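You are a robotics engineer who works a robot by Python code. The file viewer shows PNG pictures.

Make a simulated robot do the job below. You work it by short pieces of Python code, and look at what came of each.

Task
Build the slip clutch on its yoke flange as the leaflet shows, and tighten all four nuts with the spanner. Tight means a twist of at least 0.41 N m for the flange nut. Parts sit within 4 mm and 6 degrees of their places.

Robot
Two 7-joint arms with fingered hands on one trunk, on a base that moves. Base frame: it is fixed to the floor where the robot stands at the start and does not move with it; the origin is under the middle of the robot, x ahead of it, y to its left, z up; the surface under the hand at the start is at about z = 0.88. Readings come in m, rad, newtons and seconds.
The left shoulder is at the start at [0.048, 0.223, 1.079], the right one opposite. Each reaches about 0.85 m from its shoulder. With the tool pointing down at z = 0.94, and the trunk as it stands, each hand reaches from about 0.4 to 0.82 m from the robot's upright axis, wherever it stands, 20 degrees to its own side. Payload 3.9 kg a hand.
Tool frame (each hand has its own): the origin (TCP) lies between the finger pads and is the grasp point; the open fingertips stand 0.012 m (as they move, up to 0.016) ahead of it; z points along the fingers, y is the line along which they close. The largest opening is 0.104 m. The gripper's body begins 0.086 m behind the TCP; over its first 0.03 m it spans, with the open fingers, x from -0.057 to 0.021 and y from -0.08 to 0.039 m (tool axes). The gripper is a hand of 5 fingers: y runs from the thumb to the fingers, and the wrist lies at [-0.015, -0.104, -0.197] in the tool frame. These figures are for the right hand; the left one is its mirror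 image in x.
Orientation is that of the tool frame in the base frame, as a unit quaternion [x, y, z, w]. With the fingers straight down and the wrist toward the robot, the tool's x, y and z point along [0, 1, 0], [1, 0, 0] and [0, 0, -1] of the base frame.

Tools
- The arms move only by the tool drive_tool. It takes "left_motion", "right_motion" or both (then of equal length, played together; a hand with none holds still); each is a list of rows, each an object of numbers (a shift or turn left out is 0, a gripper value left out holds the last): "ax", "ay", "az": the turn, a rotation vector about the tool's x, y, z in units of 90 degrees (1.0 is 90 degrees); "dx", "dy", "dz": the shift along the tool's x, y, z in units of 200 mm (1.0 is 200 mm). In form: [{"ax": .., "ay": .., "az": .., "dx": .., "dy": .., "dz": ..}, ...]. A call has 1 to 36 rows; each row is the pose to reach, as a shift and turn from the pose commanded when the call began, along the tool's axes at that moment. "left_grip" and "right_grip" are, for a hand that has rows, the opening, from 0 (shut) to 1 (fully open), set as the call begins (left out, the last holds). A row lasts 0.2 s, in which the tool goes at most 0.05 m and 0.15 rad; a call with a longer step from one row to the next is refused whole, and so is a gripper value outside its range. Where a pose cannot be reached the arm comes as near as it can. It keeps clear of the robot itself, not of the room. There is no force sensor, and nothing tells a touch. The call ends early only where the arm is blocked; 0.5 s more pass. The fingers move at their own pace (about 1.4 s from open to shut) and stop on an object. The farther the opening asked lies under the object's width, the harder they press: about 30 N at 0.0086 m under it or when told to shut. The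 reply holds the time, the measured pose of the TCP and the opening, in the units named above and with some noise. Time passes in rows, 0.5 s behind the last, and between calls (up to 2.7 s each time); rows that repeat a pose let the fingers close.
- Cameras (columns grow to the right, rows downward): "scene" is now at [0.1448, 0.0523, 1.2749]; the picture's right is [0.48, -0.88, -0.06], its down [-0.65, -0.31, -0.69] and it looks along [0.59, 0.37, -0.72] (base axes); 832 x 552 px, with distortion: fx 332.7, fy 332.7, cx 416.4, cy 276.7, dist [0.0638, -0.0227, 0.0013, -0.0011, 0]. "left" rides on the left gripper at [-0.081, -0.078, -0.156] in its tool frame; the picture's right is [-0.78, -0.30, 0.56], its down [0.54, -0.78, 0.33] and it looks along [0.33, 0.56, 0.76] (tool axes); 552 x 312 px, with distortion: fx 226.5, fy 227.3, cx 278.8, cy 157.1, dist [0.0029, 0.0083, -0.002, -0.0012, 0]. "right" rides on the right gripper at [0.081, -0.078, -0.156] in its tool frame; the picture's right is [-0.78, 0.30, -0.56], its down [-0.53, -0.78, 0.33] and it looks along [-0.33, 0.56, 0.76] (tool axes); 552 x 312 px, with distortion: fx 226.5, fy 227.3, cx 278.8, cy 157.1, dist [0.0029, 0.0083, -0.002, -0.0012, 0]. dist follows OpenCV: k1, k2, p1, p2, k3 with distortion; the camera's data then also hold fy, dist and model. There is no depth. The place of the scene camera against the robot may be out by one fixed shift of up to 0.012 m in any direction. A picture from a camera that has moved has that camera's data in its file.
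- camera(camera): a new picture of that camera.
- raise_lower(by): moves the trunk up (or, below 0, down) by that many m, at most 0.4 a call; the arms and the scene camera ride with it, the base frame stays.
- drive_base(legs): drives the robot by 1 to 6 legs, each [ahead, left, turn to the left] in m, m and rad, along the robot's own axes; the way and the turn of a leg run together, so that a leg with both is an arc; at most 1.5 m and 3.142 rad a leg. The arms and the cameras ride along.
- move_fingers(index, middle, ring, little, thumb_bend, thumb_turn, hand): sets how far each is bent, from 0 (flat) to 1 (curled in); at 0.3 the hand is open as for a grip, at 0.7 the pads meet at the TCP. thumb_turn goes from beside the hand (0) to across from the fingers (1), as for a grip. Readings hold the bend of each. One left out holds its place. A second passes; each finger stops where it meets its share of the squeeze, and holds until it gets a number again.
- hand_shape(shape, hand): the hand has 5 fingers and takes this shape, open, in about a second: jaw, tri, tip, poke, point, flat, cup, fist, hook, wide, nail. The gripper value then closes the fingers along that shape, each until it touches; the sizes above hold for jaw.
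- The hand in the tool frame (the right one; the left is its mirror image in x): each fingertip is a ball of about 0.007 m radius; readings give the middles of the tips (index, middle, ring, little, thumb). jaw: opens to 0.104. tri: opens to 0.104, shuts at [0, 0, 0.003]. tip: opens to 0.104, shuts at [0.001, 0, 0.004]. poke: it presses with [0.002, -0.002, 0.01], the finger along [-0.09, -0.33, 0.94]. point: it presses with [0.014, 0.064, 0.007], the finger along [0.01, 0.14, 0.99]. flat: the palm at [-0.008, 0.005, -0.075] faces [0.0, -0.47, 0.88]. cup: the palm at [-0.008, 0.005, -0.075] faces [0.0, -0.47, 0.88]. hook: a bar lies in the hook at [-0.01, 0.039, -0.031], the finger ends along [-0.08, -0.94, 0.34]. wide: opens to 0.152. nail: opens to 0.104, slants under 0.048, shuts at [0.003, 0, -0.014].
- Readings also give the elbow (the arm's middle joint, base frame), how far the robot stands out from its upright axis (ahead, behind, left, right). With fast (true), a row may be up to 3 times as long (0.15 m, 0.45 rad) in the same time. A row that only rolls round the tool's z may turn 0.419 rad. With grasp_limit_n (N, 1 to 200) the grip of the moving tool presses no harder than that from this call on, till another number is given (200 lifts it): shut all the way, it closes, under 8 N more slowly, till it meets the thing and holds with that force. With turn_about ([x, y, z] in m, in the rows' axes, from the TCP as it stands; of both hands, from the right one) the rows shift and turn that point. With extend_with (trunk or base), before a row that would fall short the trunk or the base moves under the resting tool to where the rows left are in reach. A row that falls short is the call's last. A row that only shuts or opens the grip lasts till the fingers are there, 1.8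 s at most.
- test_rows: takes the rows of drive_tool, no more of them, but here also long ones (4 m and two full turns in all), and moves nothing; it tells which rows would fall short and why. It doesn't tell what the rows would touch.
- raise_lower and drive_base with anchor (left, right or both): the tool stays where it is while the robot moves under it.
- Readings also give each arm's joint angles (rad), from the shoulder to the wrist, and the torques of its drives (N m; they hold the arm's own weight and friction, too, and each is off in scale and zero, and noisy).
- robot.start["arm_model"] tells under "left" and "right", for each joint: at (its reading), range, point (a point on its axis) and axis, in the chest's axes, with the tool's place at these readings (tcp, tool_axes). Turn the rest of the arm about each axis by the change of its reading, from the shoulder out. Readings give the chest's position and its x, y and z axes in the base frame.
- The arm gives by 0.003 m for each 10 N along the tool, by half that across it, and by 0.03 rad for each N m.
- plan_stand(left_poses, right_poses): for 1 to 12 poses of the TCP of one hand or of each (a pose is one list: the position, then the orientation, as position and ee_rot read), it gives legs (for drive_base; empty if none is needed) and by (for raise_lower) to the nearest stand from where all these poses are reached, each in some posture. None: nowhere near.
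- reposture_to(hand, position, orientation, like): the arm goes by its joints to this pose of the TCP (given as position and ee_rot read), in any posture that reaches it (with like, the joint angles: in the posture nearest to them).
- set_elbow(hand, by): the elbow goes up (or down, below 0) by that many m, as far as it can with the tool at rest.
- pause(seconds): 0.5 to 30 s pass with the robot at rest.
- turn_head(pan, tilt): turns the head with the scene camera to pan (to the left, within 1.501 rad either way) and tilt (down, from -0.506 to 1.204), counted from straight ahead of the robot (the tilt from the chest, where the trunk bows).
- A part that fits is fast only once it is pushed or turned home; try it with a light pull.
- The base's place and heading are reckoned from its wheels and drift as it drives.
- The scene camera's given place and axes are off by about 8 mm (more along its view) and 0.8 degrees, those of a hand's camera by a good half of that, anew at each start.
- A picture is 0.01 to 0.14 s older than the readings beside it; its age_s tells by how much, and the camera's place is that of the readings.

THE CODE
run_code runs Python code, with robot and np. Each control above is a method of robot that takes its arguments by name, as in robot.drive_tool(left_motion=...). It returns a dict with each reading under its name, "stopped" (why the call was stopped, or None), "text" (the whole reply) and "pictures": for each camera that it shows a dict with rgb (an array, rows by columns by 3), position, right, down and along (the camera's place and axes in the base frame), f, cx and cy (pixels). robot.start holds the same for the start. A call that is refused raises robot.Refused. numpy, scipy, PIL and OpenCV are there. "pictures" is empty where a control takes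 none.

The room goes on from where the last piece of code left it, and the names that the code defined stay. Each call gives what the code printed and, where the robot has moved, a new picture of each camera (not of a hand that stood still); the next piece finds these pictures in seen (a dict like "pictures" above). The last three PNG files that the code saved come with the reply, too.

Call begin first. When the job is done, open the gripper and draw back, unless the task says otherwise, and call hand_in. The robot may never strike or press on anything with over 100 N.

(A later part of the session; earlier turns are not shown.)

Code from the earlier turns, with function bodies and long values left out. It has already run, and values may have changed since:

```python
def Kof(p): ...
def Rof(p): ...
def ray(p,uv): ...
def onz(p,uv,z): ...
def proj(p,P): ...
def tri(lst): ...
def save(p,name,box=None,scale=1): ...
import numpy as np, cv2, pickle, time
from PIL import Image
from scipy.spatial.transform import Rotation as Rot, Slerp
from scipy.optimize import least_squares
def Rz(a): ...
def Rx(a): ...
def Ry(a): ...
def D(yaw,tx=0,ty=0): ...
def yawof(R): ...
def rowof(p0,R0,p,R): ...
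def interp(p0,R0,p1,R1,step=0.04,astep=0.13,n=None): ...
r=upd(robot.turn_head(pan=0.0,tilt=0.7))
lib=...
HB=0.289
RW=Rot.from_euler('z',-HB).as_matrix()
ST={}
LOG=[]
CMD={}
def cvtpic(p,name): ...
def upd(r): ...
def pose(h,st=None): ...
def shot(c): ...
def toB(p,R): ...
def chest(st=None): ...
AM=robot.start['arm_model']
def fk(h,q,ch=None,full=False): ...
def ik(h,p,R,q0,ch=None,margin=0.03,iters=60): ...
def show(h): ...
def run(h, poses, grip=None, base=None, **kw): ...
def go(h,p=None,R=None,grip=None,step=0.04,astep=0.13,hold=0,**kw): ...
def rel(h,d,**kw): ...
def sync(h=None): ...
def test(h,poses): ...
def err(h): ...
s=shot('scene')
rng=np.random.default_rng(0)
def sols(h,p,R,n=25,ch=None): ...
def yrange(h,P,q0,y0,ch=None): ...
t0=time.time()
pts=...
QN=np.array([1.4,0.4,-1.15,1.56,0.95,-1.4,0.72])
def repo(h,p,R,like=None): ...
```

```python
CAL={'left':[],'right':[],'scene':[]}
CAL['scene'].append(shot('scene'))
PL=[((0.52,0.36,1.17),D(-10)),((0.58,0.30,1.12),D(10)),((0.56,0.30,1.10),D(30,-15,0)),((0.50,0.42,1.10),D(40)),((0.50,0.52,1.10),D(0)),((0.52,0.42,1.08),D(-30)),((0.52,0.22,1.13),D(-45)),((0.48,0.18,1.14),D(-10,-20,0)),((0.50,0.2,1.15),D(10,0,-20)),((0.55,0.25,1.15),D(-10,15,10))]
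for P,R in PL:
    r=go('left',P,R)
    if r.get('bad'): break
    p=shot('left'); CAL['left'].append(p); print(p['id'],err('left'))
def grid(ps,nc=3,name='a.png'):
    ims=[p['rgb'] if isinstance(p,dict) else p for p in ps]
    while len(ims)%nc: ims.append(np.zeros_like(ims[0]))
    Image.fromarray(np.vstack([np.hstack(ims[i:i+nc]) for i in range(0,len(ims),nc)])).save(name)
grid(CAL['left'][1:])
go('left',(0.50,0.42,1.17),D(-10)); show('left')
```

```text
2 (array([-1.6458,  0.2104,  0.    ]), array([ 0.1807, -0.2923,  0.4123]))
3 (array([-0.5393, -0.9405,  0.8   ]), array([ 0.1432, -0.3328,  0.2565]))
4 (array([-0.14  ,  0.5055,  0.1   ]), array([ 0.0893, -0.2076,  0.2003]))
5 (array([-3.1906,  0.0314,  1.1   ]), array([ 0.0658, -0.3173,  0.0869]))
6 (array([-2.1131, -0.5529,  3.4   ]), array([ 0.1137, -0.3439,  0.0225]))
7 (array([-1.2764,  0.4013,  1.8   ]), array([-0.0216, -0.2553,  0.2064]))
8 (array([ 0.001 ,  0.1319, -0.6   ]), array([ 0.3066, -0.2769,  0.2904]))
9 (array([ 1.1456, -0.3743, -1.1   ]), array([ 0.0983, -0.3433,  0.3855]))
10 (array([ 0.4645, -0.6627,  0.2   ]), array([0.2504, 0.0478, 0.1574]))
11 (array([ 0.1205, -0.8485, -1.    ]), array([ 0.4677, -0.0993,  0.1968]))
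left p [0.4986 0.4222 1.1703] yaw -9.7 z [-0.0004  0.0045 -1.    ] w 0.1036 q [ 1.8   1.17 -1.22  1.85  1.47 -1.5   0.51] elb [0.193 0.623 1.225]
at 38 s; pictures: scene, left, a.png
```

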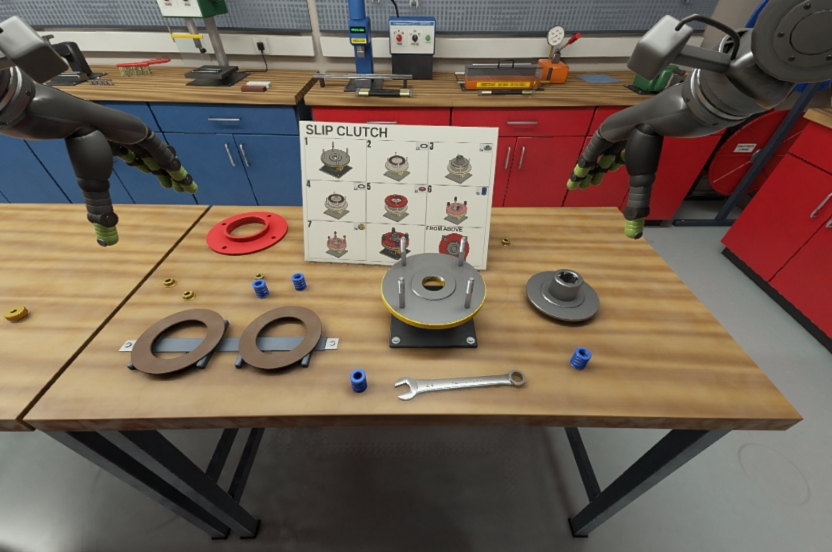

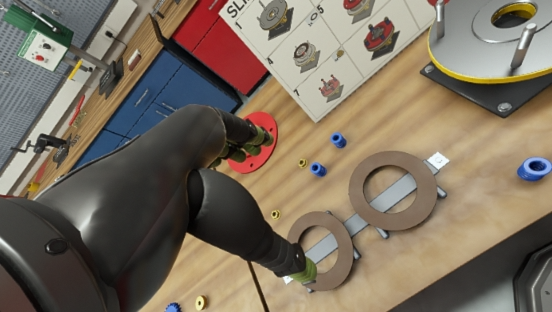

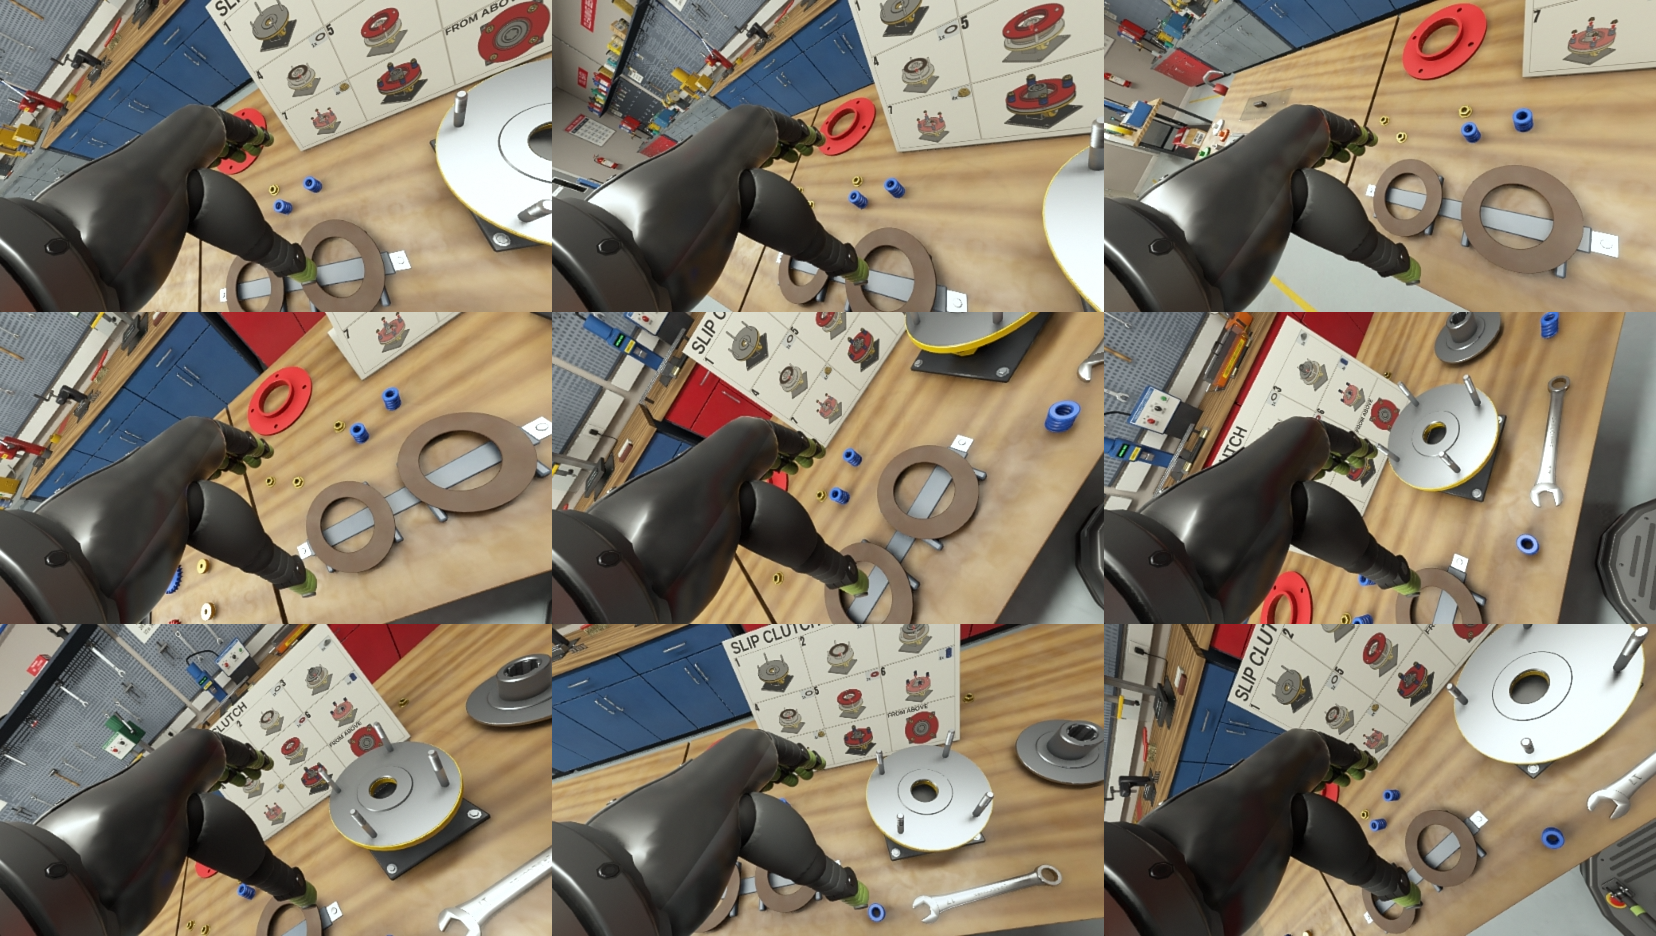

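```python
PR=[((0.52,-0.12,1.17),D(10)),((0.56,-0.16,1.12),D(-10)),((0.55,-0.06,1.12),D(-25,-15,0)),((0.52,-0.25,1.08),D(-30)),((0.52,-0.22,1.08),D(30)),((0.50,-0.08,1.12),D(50)),((0.48,0.0,1.13),D(20)),((0.48,-0.03,1.14),D(10,-20,0)),((0.50,-0.05,1.15),D(-10,0,20)),((0.55,-0.10,1.15),D(10,15,-10))]
for P,R in PR:
    r=go('right',P,R)
    if r.get('bad'): break
    p=shot('right'); CAL['right'].append(p); print(p['id'],err('right'))
grid(CAL['right'][1:])
go('right',(0.50,-0.2,1.17),D(10)); show('right')
for pan,tilt in((0.4,0.7),(-0.3,0.8),(0.2,1.0),(0,0.8)):
    upd(robot.turn_head(pan=pan,tilt=tilt)); robot.pause(seconds=0.5); CAL['scene'].append(shot('scene'))
im=CAL['left'][2]; save(im,'b.png',(320,0,552,160),5)
```

```text
12 (array([1.0652, 0.5458, 1.7   ]), array([-0.1618,  0.0093,  0.0989]))
13 (array([ 1.1077, -0.5712,  1.6   ]), array([ 0.0372,  0.1577, -0.073 ]))
14 (array([ 0.7916, -2.9842,  2.3   ]), array([-0.3171, -0.4023, -0.3335]))
15 (array([ 0.8469, -2.8229,  1.9   ]), array([-0.213 , -0.0848, -0.0444]))
16 (array([-0.0642, -1.1497,  0.9   ]), array([-0.393 , -0.1279,  0.1154]))
17 (array([ 0.9524, -1.133 ,  1.4   ]), array([-0.4656, -0.1399, -0.0997]))
18 (array([-0.0453,  1.5814,  2.    ]), array([-0.1668,  0.1571, -0.1496]))
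19 (array([1.2674, 0.2062, 1.9   ]), array([-0.1181, -0.3191, -0.0935]))
20 (array([ 0.2926, -0.3691, -0.7   ]), array([-0.0478,  0.2388, -0.3459]))
21 (array([1.5808, 0.3712, 0.7   ]), array([-0.123 ,  0.0385,  0.2237]))
right p [ 0.5009 -0.1977  1.1727] yaw 9.9 z [ 0.0025 -0.0058 -1.    ] w 0.1035 q [ 1.72  1.12 -1.14  1.86  1.43 -1.54  0.55] elb [ 0.205 -0.408  1.218]
at 61 s; pictures: scene, right, a.png, b.png
```

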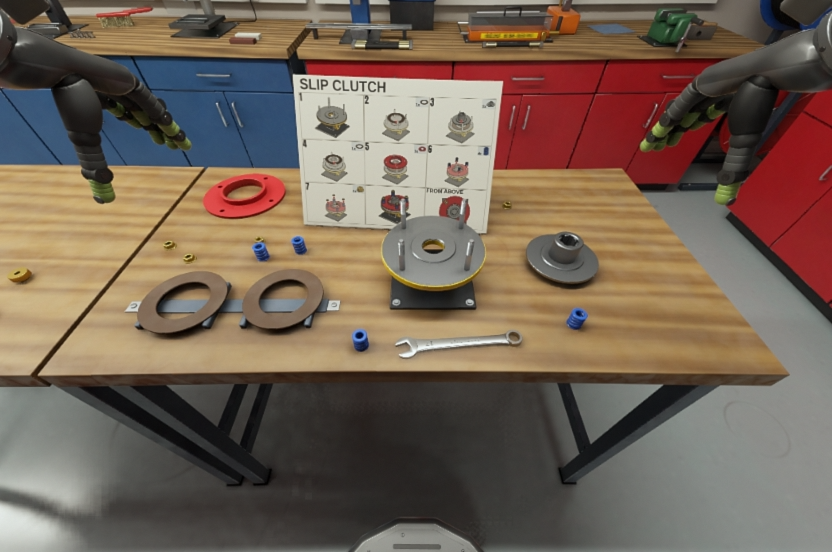

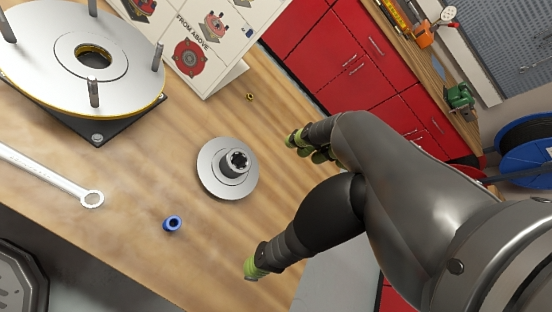

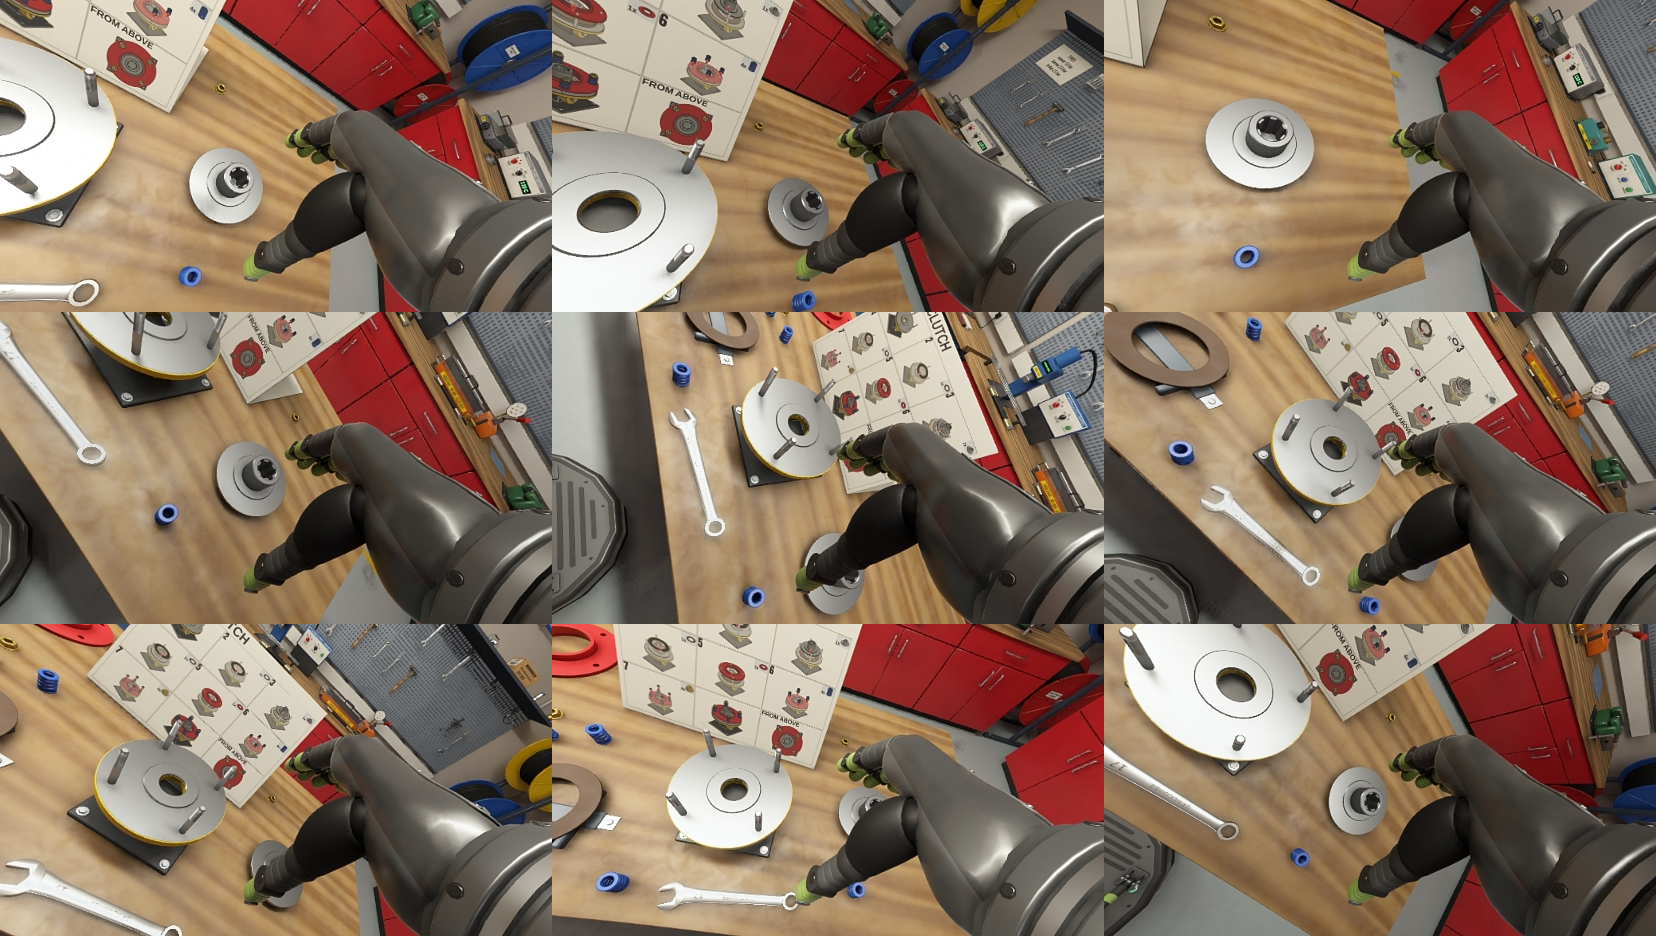

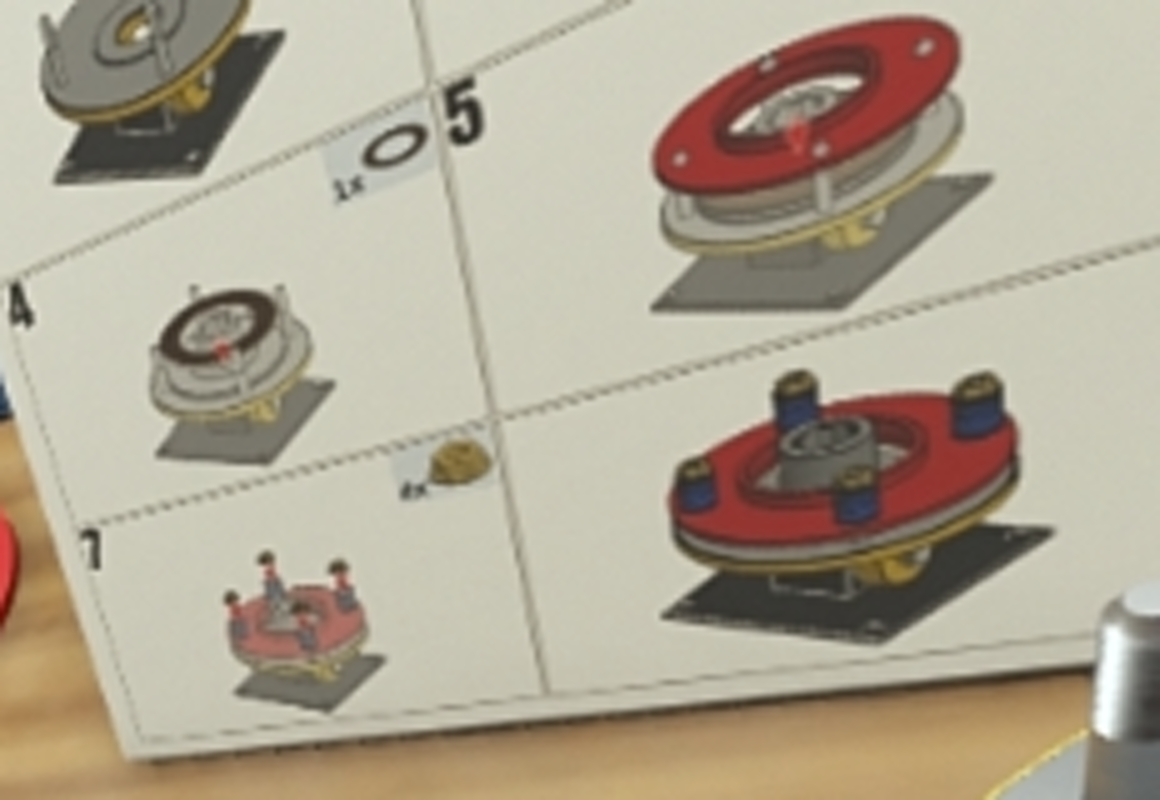

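```python
allp=CAL['left']+CAL['right']+CAL['scene']
def handmask(name):
    m=np.full((312,552),255,np.uint8)
    poly=np.array([(0,190),(60,190),(170,100),(225,98),(280,125),(280,165),(250,180),(325,255),(325,290),(290,292),(200,245),(165,312),(0,312)])
    if name=='right': poly=np.c_[557-poly[:,0],poly[:,1]+2]; poly[0,0]=552
    cv2.fillPoly(m,[poly.astype(np.int32)],0); return m
sift=cv2.SIFT_create(contrastThreshold=0.02,enable_precise_upscale=True)
F=[]
for p in allp:
    g=cv2.cvtColor(p['rgb'],cv2.COLOR_RGB2GRAY)
    if p['name']=='scene':
        m=np.full(g.shape,255,np.uint8)
    else: m=handmask(p['name'])
    k,d=sift.detectAndCompute(g,m)
    d=np.sqrt(d/d.sum(1,keepdims=True))
    uv=np.array([x.pt for x in k]); n=cv2.undistortPoints(uv[:,None],Kof(p),np.array(p['dist']))[:,0]
    F.append((uv,n,d.astype(np.float32),np.array([x.size for x in k])))
print([len(f[0]) for f in F])
bf=cv2.BFMatcher()
M=[]
for i in range(len(allp)):
    for j in range(i+1,len(allp)):
        a,b=allp[i],allp[j]; t=b['position']-a['position']
        if np.linalg.norm(t)<0.03: continue
        for m1,m2 in bf.knnMatch(F[i][2],F[j][2],k=2):
            if m1.distance<0.75*m2.distance and F[i][3][m1.queryIdx]<10:
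                M.append((i,j,*F[i][1][m1.queryIdx],*F[j][1][m1.trainIdx],m1.queryIdx,m1.trainIdx))
M=np.array(M); print(len(M))
ci={'left':0,'right':1,'scene':2}
cid=np.array([ci[p['name']] for p in allp]); Pn=np.array([p['position'] for p in allp]); Rn=np.array([Rof(p) for p in allp]); fo=np.array([p['f'] for p in allp])
def cams(x):
    x=x[:18].reshape(3,6)
    dR=Rot.from_rotvec(x[:,3:]).as_matrix()
    return Pn+np.einsum('nij,nj->ni',Rn,x[cid,:3]), Rn@dR[cid]
def epi(x,M):
    P,R=cams(x); i=M[:,0].astype(int); j=M[:,1].astype(int)
    a=np.einsum('nij,nj->ni',R[i],np.c_[M[:,2:4],np.ones(len(M))]); b=np.einsum('nij,nj->ni',R[j],np.c_[M[:,4:6],np.ones(len(M))])
    t=P[j]-P[i]; e=np.einsum('ni,ni->n',np.cross(a,b),t)
    ga=np.einsum('nji,nj->ni',R[i],np.cross(b,t))[:,:2]/fo[i,None]; gb=np.einsum('nji,nj->ni',R[j],np.cross(t,a))[:,:2]/fo[j,None]
    return e/np.sqrt((ga**2).sum(1)+(gb**2).sum(1))
x=np.zeros(18); e=epi(x,M); M1=M[np.abs(e)<10]; print(len(M1),np.median(np.abs(epi(x,M1))))
for fs in(2,1,0.5):
    o=least_squares(lambda x:np.r_[epi(x,M1),x/np.tile([.02]*3+[.03]*3,3)],x,loss='cauchy',f_scale=fs,x_scale=0.01); x=o.x
    print(np.median(np.abs(epi(x,M1))))
print(np.c_[x.reshape(3,6)[:,:3]*1000,np.degrees(x.reshape(3,6)[:,3:])])
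e=epi(x,M1)
for a in range(3):
    for b in range(a,3):
        s_=(cid[M1[:,0].astype(int)]==a)&(cid[M1[:,1].astype(int)]==b); print(a,b,s_.sum(),np.median(np.abs(e[s_])))
```

```text
[856, 764, 716, 624, 723, 783, 904, 749, 546, 621, 775, 438, 546, 758, 679, 684, 792, 563, 414, 371, 2259, 2770, 1681, 1352, 1595]
16321
12472 0.9781062694436751
0.3588871650159818
0.35584003878801757
0.3494522246081387
[[ 1.3914  2.9844 -0.9851 -0.2597 -0.0048 -0.0334]
 [-0.3177  3.2535 -6.338  -0.2806  0.0385 -0.5094]
 [-2.9073  1.21    9.1795 -0.0588 -0.2646 -0.7125]]
0 0 2113 0.3718106323173864
0 1 2048 0.4415823278991302
0 2 2624 0.3472606567510086
1 1 1617 0.4937036602367469
1 2 2006 0.3304882570268902
2 2 2064 0.21871084942722724
at 61 s; pictures: none, as the robot has not moved
```

```python
M2=M1[np.abs(epi(x,M1))<2.0]
# thin out
keep=[]
for key in set(map(tuple,M2[:,:2].astype(int))):
    idx=np.where((M2[:,0]==key[0])&(M2[:,1]==key[1]))[0]
    keep+=list(rng.permutation(idx)[:60])
M2=M2[keep]; print(len(M2))
NV=len(allp)
def cams(x):
    c=x[:18].reshape(3,6); dR=Rot.from_rotvec(c[:,3:]).as_matrix()
    P=Pn+np.einsum('nij,nj->ni',Rn,c[cid,:3]); R=Rn@dR[cid]
    if len(x)>18:
        v=x[18:].reshape(-1,6); P=P+v[:,:3]; R=Rot.from_rotvec(v[:,3:]).as_matrix()@R
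    return P,R
sig=np.r_[np.tile([.01]*3+[.02]*3,3),np.tile([.0005]*3+[.002]*3,NV)]
o=least_squares(lambda x:np.r_[epi(x,M2)/0.5,x/sig],np.r_[x[:18],np.zeros(6*NV)],loss='soft_l1',x_scale=sig,max_nfev=25); xb=o.x
print(np.median(np.abs(epi(xb,M2))))
print(np.c_[xb.reshape(-1,6)[:,:3]*1000,np.degrees(xb.reshape(-1,6)[:,3:])].round(2))
C=np.linalg.inv(o.jac.T@o.jac); print(np.sqrt(np.diag(C))[:18].reshape(3,6)*1000)
```

```text
8883
0.15447536167186401
[[ 0.16  3.09  0.31 -0.26  0.07  0.05]
 [-0.79  2.17 -6.29 -0.34 -0.   -0.45]
 [-4.52  0.39 10.99 -0.09 -0.2  -0.64]
 [ 0.63  0.4   0.47 -0.06  0.01  0.  ]
 [ 0.08  0.22  0.57  0.04  0.04  0.05]
 [-0.19 -0.06  1.26 -0.07 -0.07 -0.08]
 [ 0.34 -0.16 -0.28  0.07  0.03  0.08]
 [-0.6  -0.04 -0.12  0.01  0.14  0.04]
 [-0.6  -0.08 -0.15 -0.02 -0.09  0.01]
 [-0.1  -0.1  -0.34  0.04 -0.02  0.02]
 [ 0.38 -1.64 -0.55 -0.02  0.05  0.02]
 [ 0.69  0.11 -0.33  0.05 -0.06 -0.11]
 [-0.39  0.88  1.61 -0.08 -0.   -0.07]
 [ 0.14  0.    0.64  0.08 -0.05  0.07]
 [ 0.26 -0.35 -0.09 -0.01  0.04  0.04]
 [-0.05  0.18 -0.   -0.   -0.07 -0.04]
 [ 0.13 -0.58 -1.2  -0.02 -0.12 -0.03]
 [ 0.03  0.35 -0.66 -0.04  0.11 -0.  ]
 [-0.62  0.44 -0.11  0.03 -0.03 -0.05]
 [-0.45 -0.56  0.11  0.02 -0.09 -0.03]
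 [-0.63 -0.01  0.02 -0.04  0.01 -0.03]
 [ 0.1  -0.21  0.32  0.04  0.23  0.02]
 [-0.08 -0.11  0.1  -0.04  0.09  0.11]
 [-0.05  0.21 -0.41  0.01  0.01  0.03]
 [ 1.86 -0.58 -0.24  0.    0.04 -0.01]
 [-1.09  1.41  0.1  -0.01 -0.01  0.02]
 [ 1.34 -0.31  0.45  0.   -0.03 -0.01]
 [ 0.05  0.61  0.02 -0.02  0.   -0.01]]
[[0.5758 0.4972 0.6993 1.3367 1.2136 1.303 ]
 [0.5736 0.5149 0.7318 1.2809 1.2761 1.3217]
 [0.7151 0.8116 0.8384 1.4151 1.4119 1.4344]]
at 61 s; pictures: none, as the robot has not moved
```

```python
lib='''
from scipy.ndimage import map_coordinates, gaussian_filter
def Kof(p): return np.array([[p['f'],0,p['cx']],[0,p['fy'],p['cy']],[0,0,1.]])
def Rof(p):
    if 'R' in p: return p['R']
    R=np.array([p['right'],p['down'],p['along']]).T
    U,S,Vt=np.linalg.svd(R); return U@Vt
def applycal(p):
    if 'pos0' not in p:
        p['pos0']=p['position'].copy(); p['R0']=Rof(p)
    c=CALX[p['name']]; p['position']=p['pos0']+p['R0']@c[:3]; p['R']=p['R0']@Rot.from_rotvec(c[3:]).as_matrix(); return p
def shot(c,n=1):
    ps=[]
    for i in range(n):
        r=upd(robot.camera(camera=c)); ps.append(cvtpic(r['pictures'][c],c))
    p=ps[-1]
    if c!='scene':
        tp=[pose(c,q['st']) for q in ps]; p['tp']=np.mean([t[0] for t in tp],0); p['tR']=Rot.from_matrix(np.array([t[1] for t in tp])).mean().as_matrix()
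    if n>1:
        for k in('position','right','down','along'): p[k]=np.mean([q[k] for q in ps],0)
        p['rgb']=np.mean([q['rgb'] for q in ps],0).round().astype(np.uint8)
    p['id']=len(LOG); LOG.append(p); return applycal(p)
def ray(p,uv):
    n=cv2.undistortPoints(np.array([[uv]],float),Kof(p),np.array(p['dist']))[0,0]
    d=Rof(p)@np.array([n[0],n[1],1]); return d/np.linalg.norm(d)
def onz(p,uv,z):
    d=ray(p,uv); o=np.array(p['position']); return o+d*(z-o[2])/d[2]
def proj(p,P):
    P=np.atleast_2d(np.array(P,float)); Q=(P-p['position'])@Rof(p)
    z=np.maximum(Q[:,2],1e-3); x=Q[:,0]/z; y=Q[:,1]/z; r2=np.minimum(x*x+y*y,3.0); k1,k2,p1,p2,k3=p['dist']
    g=1+k1*r2+k2*r2*r2
    return np.c_[p['f']*(x*g+2*p1*x*y+p2*(r2+2*x*x))+p['cx'],p['fy']*(y*g+p1*(r2+2*y*y)+2*p2*x*y)+p['cy']]
def tri(lst):
    A=np.zeros((3,3));b=np.zeros(3)
    for p,uv in lst:
        d=ray(p,uv);M=np.eye(3)-np.outer(d,d);w=1
        A+=M;b+=M@p['position']
    X=np.linalg.solve(A,b)
    X=least_squares(lambda X:np.concatenate([proj(p,X)[0]-uv for p,uv in lst]),X,x_scale=0.01).x
    return X,[np.round(proj(p,X)[0]-uv,1) for p,uv in lst]
def circ(c,r,n=60,R=None,a0=0,a1=360):
    a=np.radians(np.linspace(a0,a1,n,endpoint=(a1-a0<360))); P=np.c_[r*np.cos(a),r*np.sin(a),0*a]
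    if R is not None: P=P@R.T
    return P+np.array(c)
def handmask(name):
    m=np.full((312,552),255,np.uint8)
    poly=np.array([(0,190),(60,190),(170,100),(225,98),(280,125),(280,165),(250,180),(325,255),(325,290),(290,292),(200,245),(165,312),(0,312)])
    if name=='right': poly=np.c_[557-poly[:,0],poly[:,1]+2]; poly[0,0]=552
    cv2.fillPoly(m,[poly.astype(np.int32)],0); return m
def edges(p,P,P2,w=4,mask=None,thr=6,chan=None,sign=0):
    # P points on curve, P2 neighbours along the curve
    uv=proj(p,P); t=proj(p,P2)-uv; t/=np.linalg.norm(t,axis=1,keepdims=True)+1e-12; nrm=np.c_[t[:,1],-t[:,0]]
    H,W=p['rgb'].shape[:2]
    ok=(uv[:,0]>w+2)&(uv[:,0]<W-w-3)&(uv[:,1]>w+2)&(uv[:,1]<H-w-3)&(((P-p['position'])@Rof(p))[:,2]>0.03)
    if mask is not None: ok&=mask[np.clip(uv[:,1].astype(int),0,H-1),np.clip(uv[:,0].astype(int),0,W-1)]>0
    s=np.arange(-w-0.75,w+0.76,0.25); xy=uv[:,None]+s[None,:,None]*nrm[:,None]
    im=p['rgb'].astype(float) if chan is None else chan(p['rgb'].astype(float))[...,None]
    v=np.stack([map_coordinates(gaussian_filter(im[...,c],0.5),[xy[...,1],xy[...,0]],order=3,mode='nearest') for c in range(im.shape[2])],-1)
    g=(v[:,4:]-v[:,:-4]); g=np.linalg.norm(g,axis=-1) if sign==0 else sign*g[...,0]; ss=s[2:-2]
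    k=np.argmax(g[:,1:-1]*(1-0.3*(ss[1:-1]/w)**2),1)+1; i=np.arange(len(k)); a,b,c=g[i,k-1],g[i,k],g[i,k+1]
    d=ss[k]+0.25*np.clip(0.5*(a-c)/np.minimum(a-2*b+c,-1e-6),-1,1); ok&=(b>thr)&(np.abs(d)<w-0.2)
    return uv+d[:,None]*nrm,nrm,ok
def fitm(views,model,x0,sig,ws=(5,3,2),usemask=True,thr=6,verbose=True,fs=0.4):
    # model(x,p)-> list of (P,P2[,chan,sign])
    x=np.array(x0,float); x0=x.copy(); sig=np.array(sig,float)
    for w in ws:
        obs=[]
        for p in views:
            m=p.get('mask',handmask(p['name']) if (usemask and p['name']!='scene') else None)
            obs.append([edges(p,c[0],c[1],w,m,thr,*c[2:]) for c in model(x,p)])
        def res(x):
            out=[]
            for p,ob in zip(views,obs):
                for c,(e,n,ok) in zip(model(x,p),ob):
                    if ok.any(): out.append((((proj(p,c[0])-e)*n).sum(1))[ok])
            return np.concatenate(out)
        o=least_squares(lambda x:np.r_[res(x),0.3*(x-x0)/sig],x,loss='cauchy',f_scale=max(fs,w/5),x_scale=np.minimum(sig,0.01)); x=o.x
    r=res(x)
    if verbose: print('fit',x,'n',len(r),'med %.2f'%np.median(np.abs(r)),'in %.2f'%np.mean(np.abs(r)<0.7))
    return x
def cc(c,r,n=72,R=None,a0=0,a1=360): return circ(c,r,n,R,a0,a1),circ(c,r,n,R,a0+0.5,a1+0.5)
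def crop(p,P,half=40,scale=5,curves=(),pts=(),uv=None,ticks=True):
    c=np.round(proj(p,P)[0] if uv is None else np.array(uv)).astype(int)
    hx,hy=(half,half) if np.isscalar(half) else half
    x0,y0=c[0]-hx,c[1]-hy
    Mx=np.array([[scale,0,(0.5-x0)*scale-0.5],[0,scale,(0.5-y0)*scale-0.5]],float)
    im=cv2.warpAffine(p['rgb'],Mx,(int(2*hx*scale),int(2*hy*scale)),flags=cv2.INTER_CUBIC)
    f=lambda q:(q-[x0,y0]+0.5)*scale-0.5
    cols=[(0,255,0),(255,0,255),(0,255,255),(255,255,0),(255,0,0)]
    for i,C in enumerate(curves):
        for q in f(proj(p,C)):
            if np.abs(q).max()<5000: cv2.circle(im,tuple(np.round(q*16).astype(int)),16,cols[i%5],-1,cv2.LINE_AA,4)
    for i,Q in enumerate(pts):
        q=f(proj(p,Q))[0]
        if np.abs(q).max()<5000: cv2.drawMarker(im,tuple(np.round(q).astype(int)),cols[i%5],cv2.MARKER_CROSS,11,1)
    if ticks:
        st=10 if scale>=4 else 20 if scale>=2 else 50
        for u in range((x0//st+1)*st,x0+2*hx,st):
            X=int(round(f(np.array([u,0]))[0])); cv2.line(im,(X,0),(X,6),(255,255,255),1); cv2.putText(im,str(u),(X-11,17),0,0.35,(255,255,255),1,cv2.LINE_AA)
        for v in range((y0//st+1)*st,y0+2*hy,st):
            Y=int(round(f(np.array([0,v]))[1])); cv2.line(im,(0,Y),(6,Y),(255,255,255),1); cv2.putText(im,str(v),(8,Y+4),0,0.35,(255,255,255),1,cv2.LINE_AA)
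    cv2.putText(im,'#%s'%p.get('id'),(im.shape[1]-45,im.shape[0]-6),0,0.45,(255,255,0),1,cv2.LINE_AA)
    return im
def grid(ps,nc=3,name='a.png'):
    ims=[p['rgb'] if isinstance(p,dict) else p for p in ps]
    H=max(i.shape[0] for i in ims);W=max(i.shape[1] for i in ims)
    ims=[np.pad(i,((0,H-i.shape[0]),(0,W-i.shape[1]),(0,0))) for i in ims]
    nc=min(nc,len(ims))
    while len(ims)%nc: ims.append(np.zeros_like(ims[0]))
    Image.fromarray(np.vstack([np.hstack(ims[i:i+nc]) for i in range(0,len(ims),nc)])).save(name)
def save(p,name,box=None,scale=1):
    im=p['rgb'] if isinstance(p,dict) else p
    if box is not None: im=im[box[1]:box[3],box[0]:box[2]]
    if scale!=1: im=cv2.resize(im,None,fx=scale,fy=scale,interpolation=cv2.INTER_CUBIC)
    Image.fromarray(im).save(name)
def vis(p,P,m=15):
    uv=proj(p,P)[0];H,W=p['rgb'].shape[:2]
    if not(m<uv[0]<W-m and m<uv[1]<H-m) or ((np.array(P)-p['position'])@Rof(p))[2]<0.05: return False
    return p['name']=='scene' or handmask(p['name'])[int(uv[1]),int(uv[0])]>0
'''
open('lib2.py','w').write(lib); exec(lib)
CALX={k:xb[:18].reshape(3,6)[i].copy() for k,i in ci.items()}
print(CALX)
for p in LOG: applycal(p)
Pb,Rb=cams(xb)
for p,P,R in zip(allp,Pb,Rb): p['position']=P; p['R']=R
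Fc=np.array([0.595,0.07,0.97])
V=[p for p in allp if vis(p,Fc)]
print([p['id'] for p in V])
grid([crop(LOG[i],Fc,(100,80),3,[circ(Fc,0.085),circ(Fc,0.038),circ(Fc,0.018)]) for i in(10,11,12,21,14,25)])
```

```text
{'left': array([ 0.0002,  0.0031,  0.0003, -0.0046,  0.0011,  0.0008]), 'right': array([-0.0008,  0.0022, -0.0063, -0.006 , -0.0001, -0.0079]), 'scene': array([-0.0045,  0.0004,  0.011 , -0.0016, -0.0034, -0.0112])}
[2, 8, 9, 10, 11, 12, 14, 17, 18, 19, 20, 21, 1, 22, 23, 24, 25]
at 61 s; pictures: a.png
```

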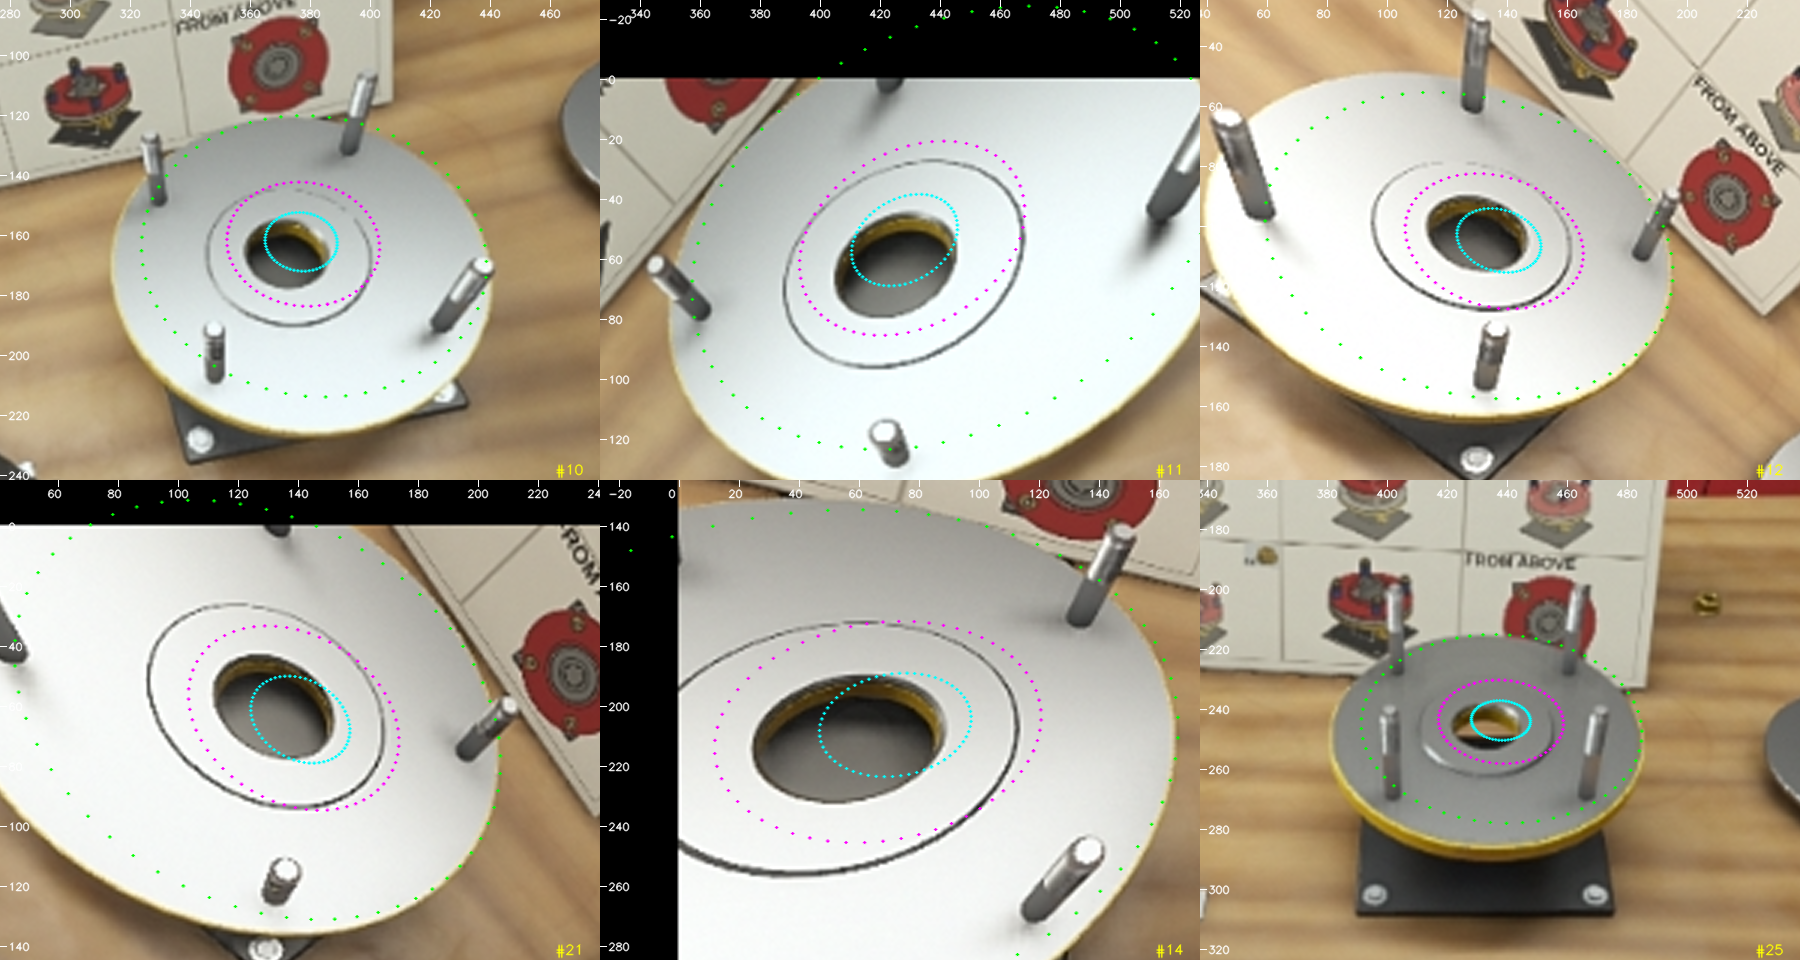

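```python
obs={'NL':[(10,(348,191.3)),(12,(46.7,64)),(25,(400.7,240)),(11,(428.7,117.3))],'NR':[(10,(437.7,170.3)),(12,(136.3,134.7)),(25,(471.3,240)),(21,(135.7,114.3))],'FL':[(10,(327,127.3)),(12,(130.7,30.3)),(25,(402.7,199.3)),(11,(352.7,61.7))],'FR':[(10,(398.7,107.3)),(12,(194.3,89.3)),(25,(465.3,199.7)),(21,(210,59.5))]}
STUD={}
for k,v in obs.items():
    X,e=tri([(LOG[i],uv) for i,uv in v]); STUD[k]=X; print(k,X,e)
cen=np.mean(list(STUD.values()),0); print(cen,[np.linalg.norm(v-cen) for v in STUD.values()],[np.degrees(np.arctan2(*(v-cen)[[1,0]])) for v in STUD.values()])
print(tri([(LOG[10],(373,165.7)),(LOG[12],(128.5,102.3)),(LOG[25],(433,246)),(LOG[21],(131.3,60))]))
V=[LOG[i] for i in (2,8,9,10,11,12,14,17,18,19,20,21,25,24)]
xf=fitm(V,lambda x,p:[cc(x[:3],x[3])],[*cen[:2],0.974,0.0215],[1,1,1,1])
xo=fitm(V,lambda x,p:[cc(x[:3],x[3])+(lambda im:im[...,2]-im[...,0],0)],[*cen[:2],0.971,0.094],[1,1,1,1])
xb_=fitm(V,lambda x,p:[cc(x[:3],x[3])],[*cen[:2],0.974,0.041],[1,1,1,1],ws=(3,2))
grid([crop(LOG[i],xf[:3],(100,80),3,[circ(xo[:3],xo[3]),circ(xb_[:3],xb_[3]),circ(xf[:3],xf[3])]+[circ(v,0.005,12) for v in STUD.values()]) for i in(10,14,25)])
```

```text
NL [0.5321 0.131  1.0326] [array([2.7, 0.5]), array([-1.7,  0.7]), array([1.7, 0.1]), array([-3. , -0.6])]
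NR [0.536  0.0229 1.0293] [array([ 0.3, -0.3]), array([-0.3, -0.5]), array([-0.2,  0.6]), array([0.2, 0.2])]
FL [0.6398 0.1316 1.0326] [array([2.4, 0.5]), array([-1.9,  0.7]), array([1.4, 0.6]), array([-3.2, -0.6])]
FR [0.647  0.0242 1.0279] [array([ 0.6, -0.8]), array([ 0.2, -0. ]), array([-1.4,  0.5]), array([-0.1,  0.3])]
[0.5887 0.0774 1.0306] [np.float64(0.07794532417622246), np.float64(0.07588710827551663), np.float64(0.07450921262094433), np.float64(0.07894210226614534)] [np.float64(136.58431216664619), np.float64(-134.02477640673703), np.float64(46.70522503994503), np.float64(-42.406301799699634)]
(array([0.5885, 0.0789, 0.9712]), [array([-0.4,  0.6]), array([ 0.5, -0.2]), array([ 0. , -0.6]), array([-0.2,  0.4])])
fit [0.5909 0.0789 0.9686 0.0212] n 1000 med 0.16 in 0.89
fit [0.5907 0.079  0.9657 0.0935] n 749 med 0.18 in 0.97
fit [0.5896 0.0789 0.9697 0.0403] n 892 med 0.40 in 0.78
at 61 s; pictures: a.png
```

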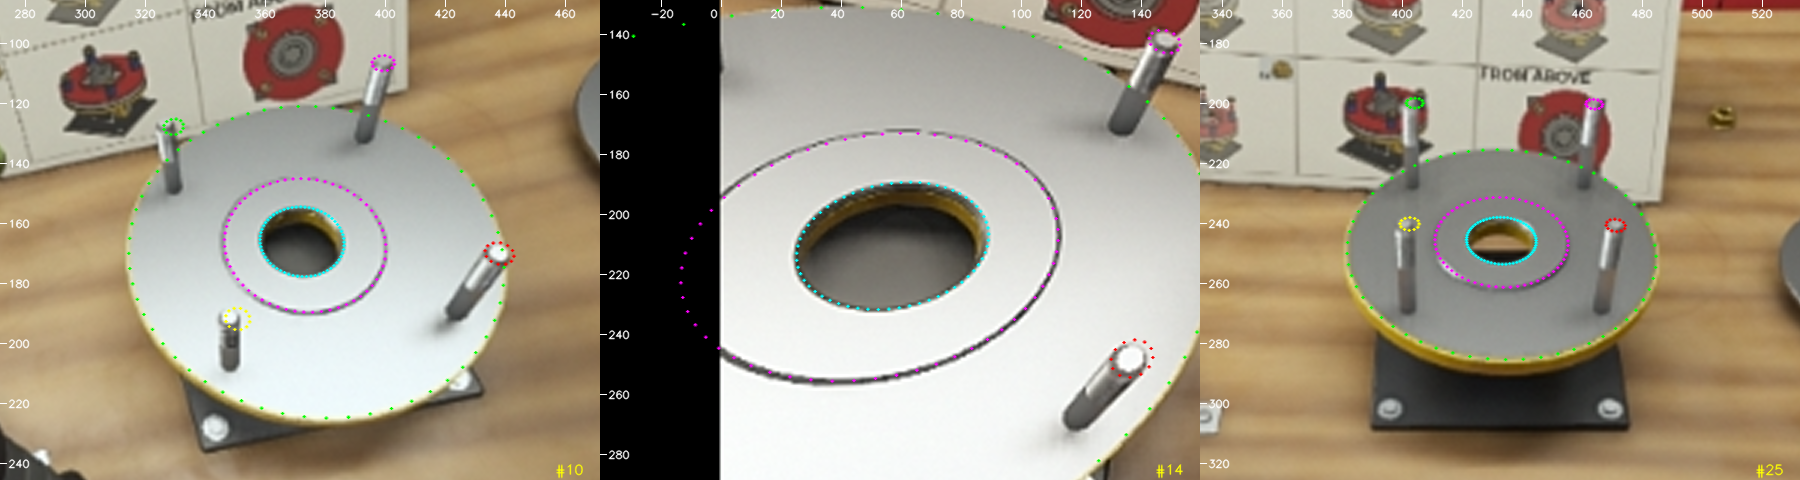

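```python
lib='''
def cyl(p,c0,c1,r,n=10):
    c0=np.array(c0,float);c1=np.array(c1,float); a=(c1-c0)/np.linalg.norm(c1-c0)
    v=p['position']-c0; v=v-a*(v@a); d=np.linalg.norm(v); v/=d; s=np.cross(a,v); k=min(r/d,.99)
    out=[];out2=[]
    for sg in(1,-1):
        off=r*(v*k+sg*s*np.sqrt(1-k*k)); P=c0+off+np.linspace(0,1,n)[:,None]*(c1-c0); out.append(P); out2.append(P+sg*a*1e-4)
    return np.vstack(out),np.vstack(out2)
def farcap(p,c,r,n=10,span=60,near=False):
    v=np.array(c)-p['position']; a=np.degrees(np.arctan2(v[1],v[0]))+(180 if near else 0); return cc(c,r,n,None,a-span,a+span)
'''
open('lib3.py','w').write(lib); exec(lib)
def studs(x): return [np.array([x[0]+x[2]*np.cos(np.radians(x[3]*100+a)),x[1]+x[2]*np.sin(np.radians(x[3]*100+a))]) for a in(135,-135,45,-45)]
def mod(x,p):
    out=[]
    for s_ in studs(x):
        out.append(cyl(p,[*s_,0.972],[*s_,0.992],x[4],6)); out.append(cyl(p,[*s_,1.003],[*s_,1.022],x[5],6)); out.append(farcap(p,[*s_,x[6]],x[5]*0.85,6,50)); out.append(farcap(p,[*s_,x[7]],x[4],6,50,True))
    return out
xs=fitm(V,mod,[0.5908,0.079,0.078,0.015,0.0045,0.0045,1.028,0.966],[1]*8,ws=(3,2,1.5))
print(studs(xs))
ims=[crop(LOG[i],[*studs(xs)[j],1.0],30,6,[np.vstack([c[0] for c in mod(xs,LOG[i])])]) for i,j in((14,1),(14,3),(3,2),(12,0),(10,1))]
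grid(ims,5,'a.png')
R1=np.array([0.52,0.528,0.895]);R2=np.array([0.525,0.355,0.895]);RP=np.array([0.874,0.545,0.885]);HU=np.array([0.634,-0.2,0.89])
grid([crop(LOG[5],R2,(100,80),3,[circ(R2,0.066),circ(R2,0.041)]),crop(LOG[6],R1,(100,80),3,[circ(R1,0.066),circ(R1,0.041)]),crop(LOG[7],R2,(100,80),3,[circ(R2,0.066),circ(R2,0.041)]),crop(LOG[5],RP,(60,48),5,[circ(RP,0.09)]),crop(LOG[15],HU,(75,60),4,[circ(HU,0.066)]),crop(LOG[25],HU,(60,48),5,[circ(HU,0.066)])],3,'b.png')
```

```text
fit [0.5911 0.0788 0.0783 0.0056 0.0048 0.0047 1.0287 0.9654] n 1662 med 0.15 in 0.93
[array([0.5353, 0.1336]), array([0.5363, 0.0229]), array([0.6459, 0.1347]), array([0.647, 0.024])]
at 61 s; pictures: a.png, b.png
```

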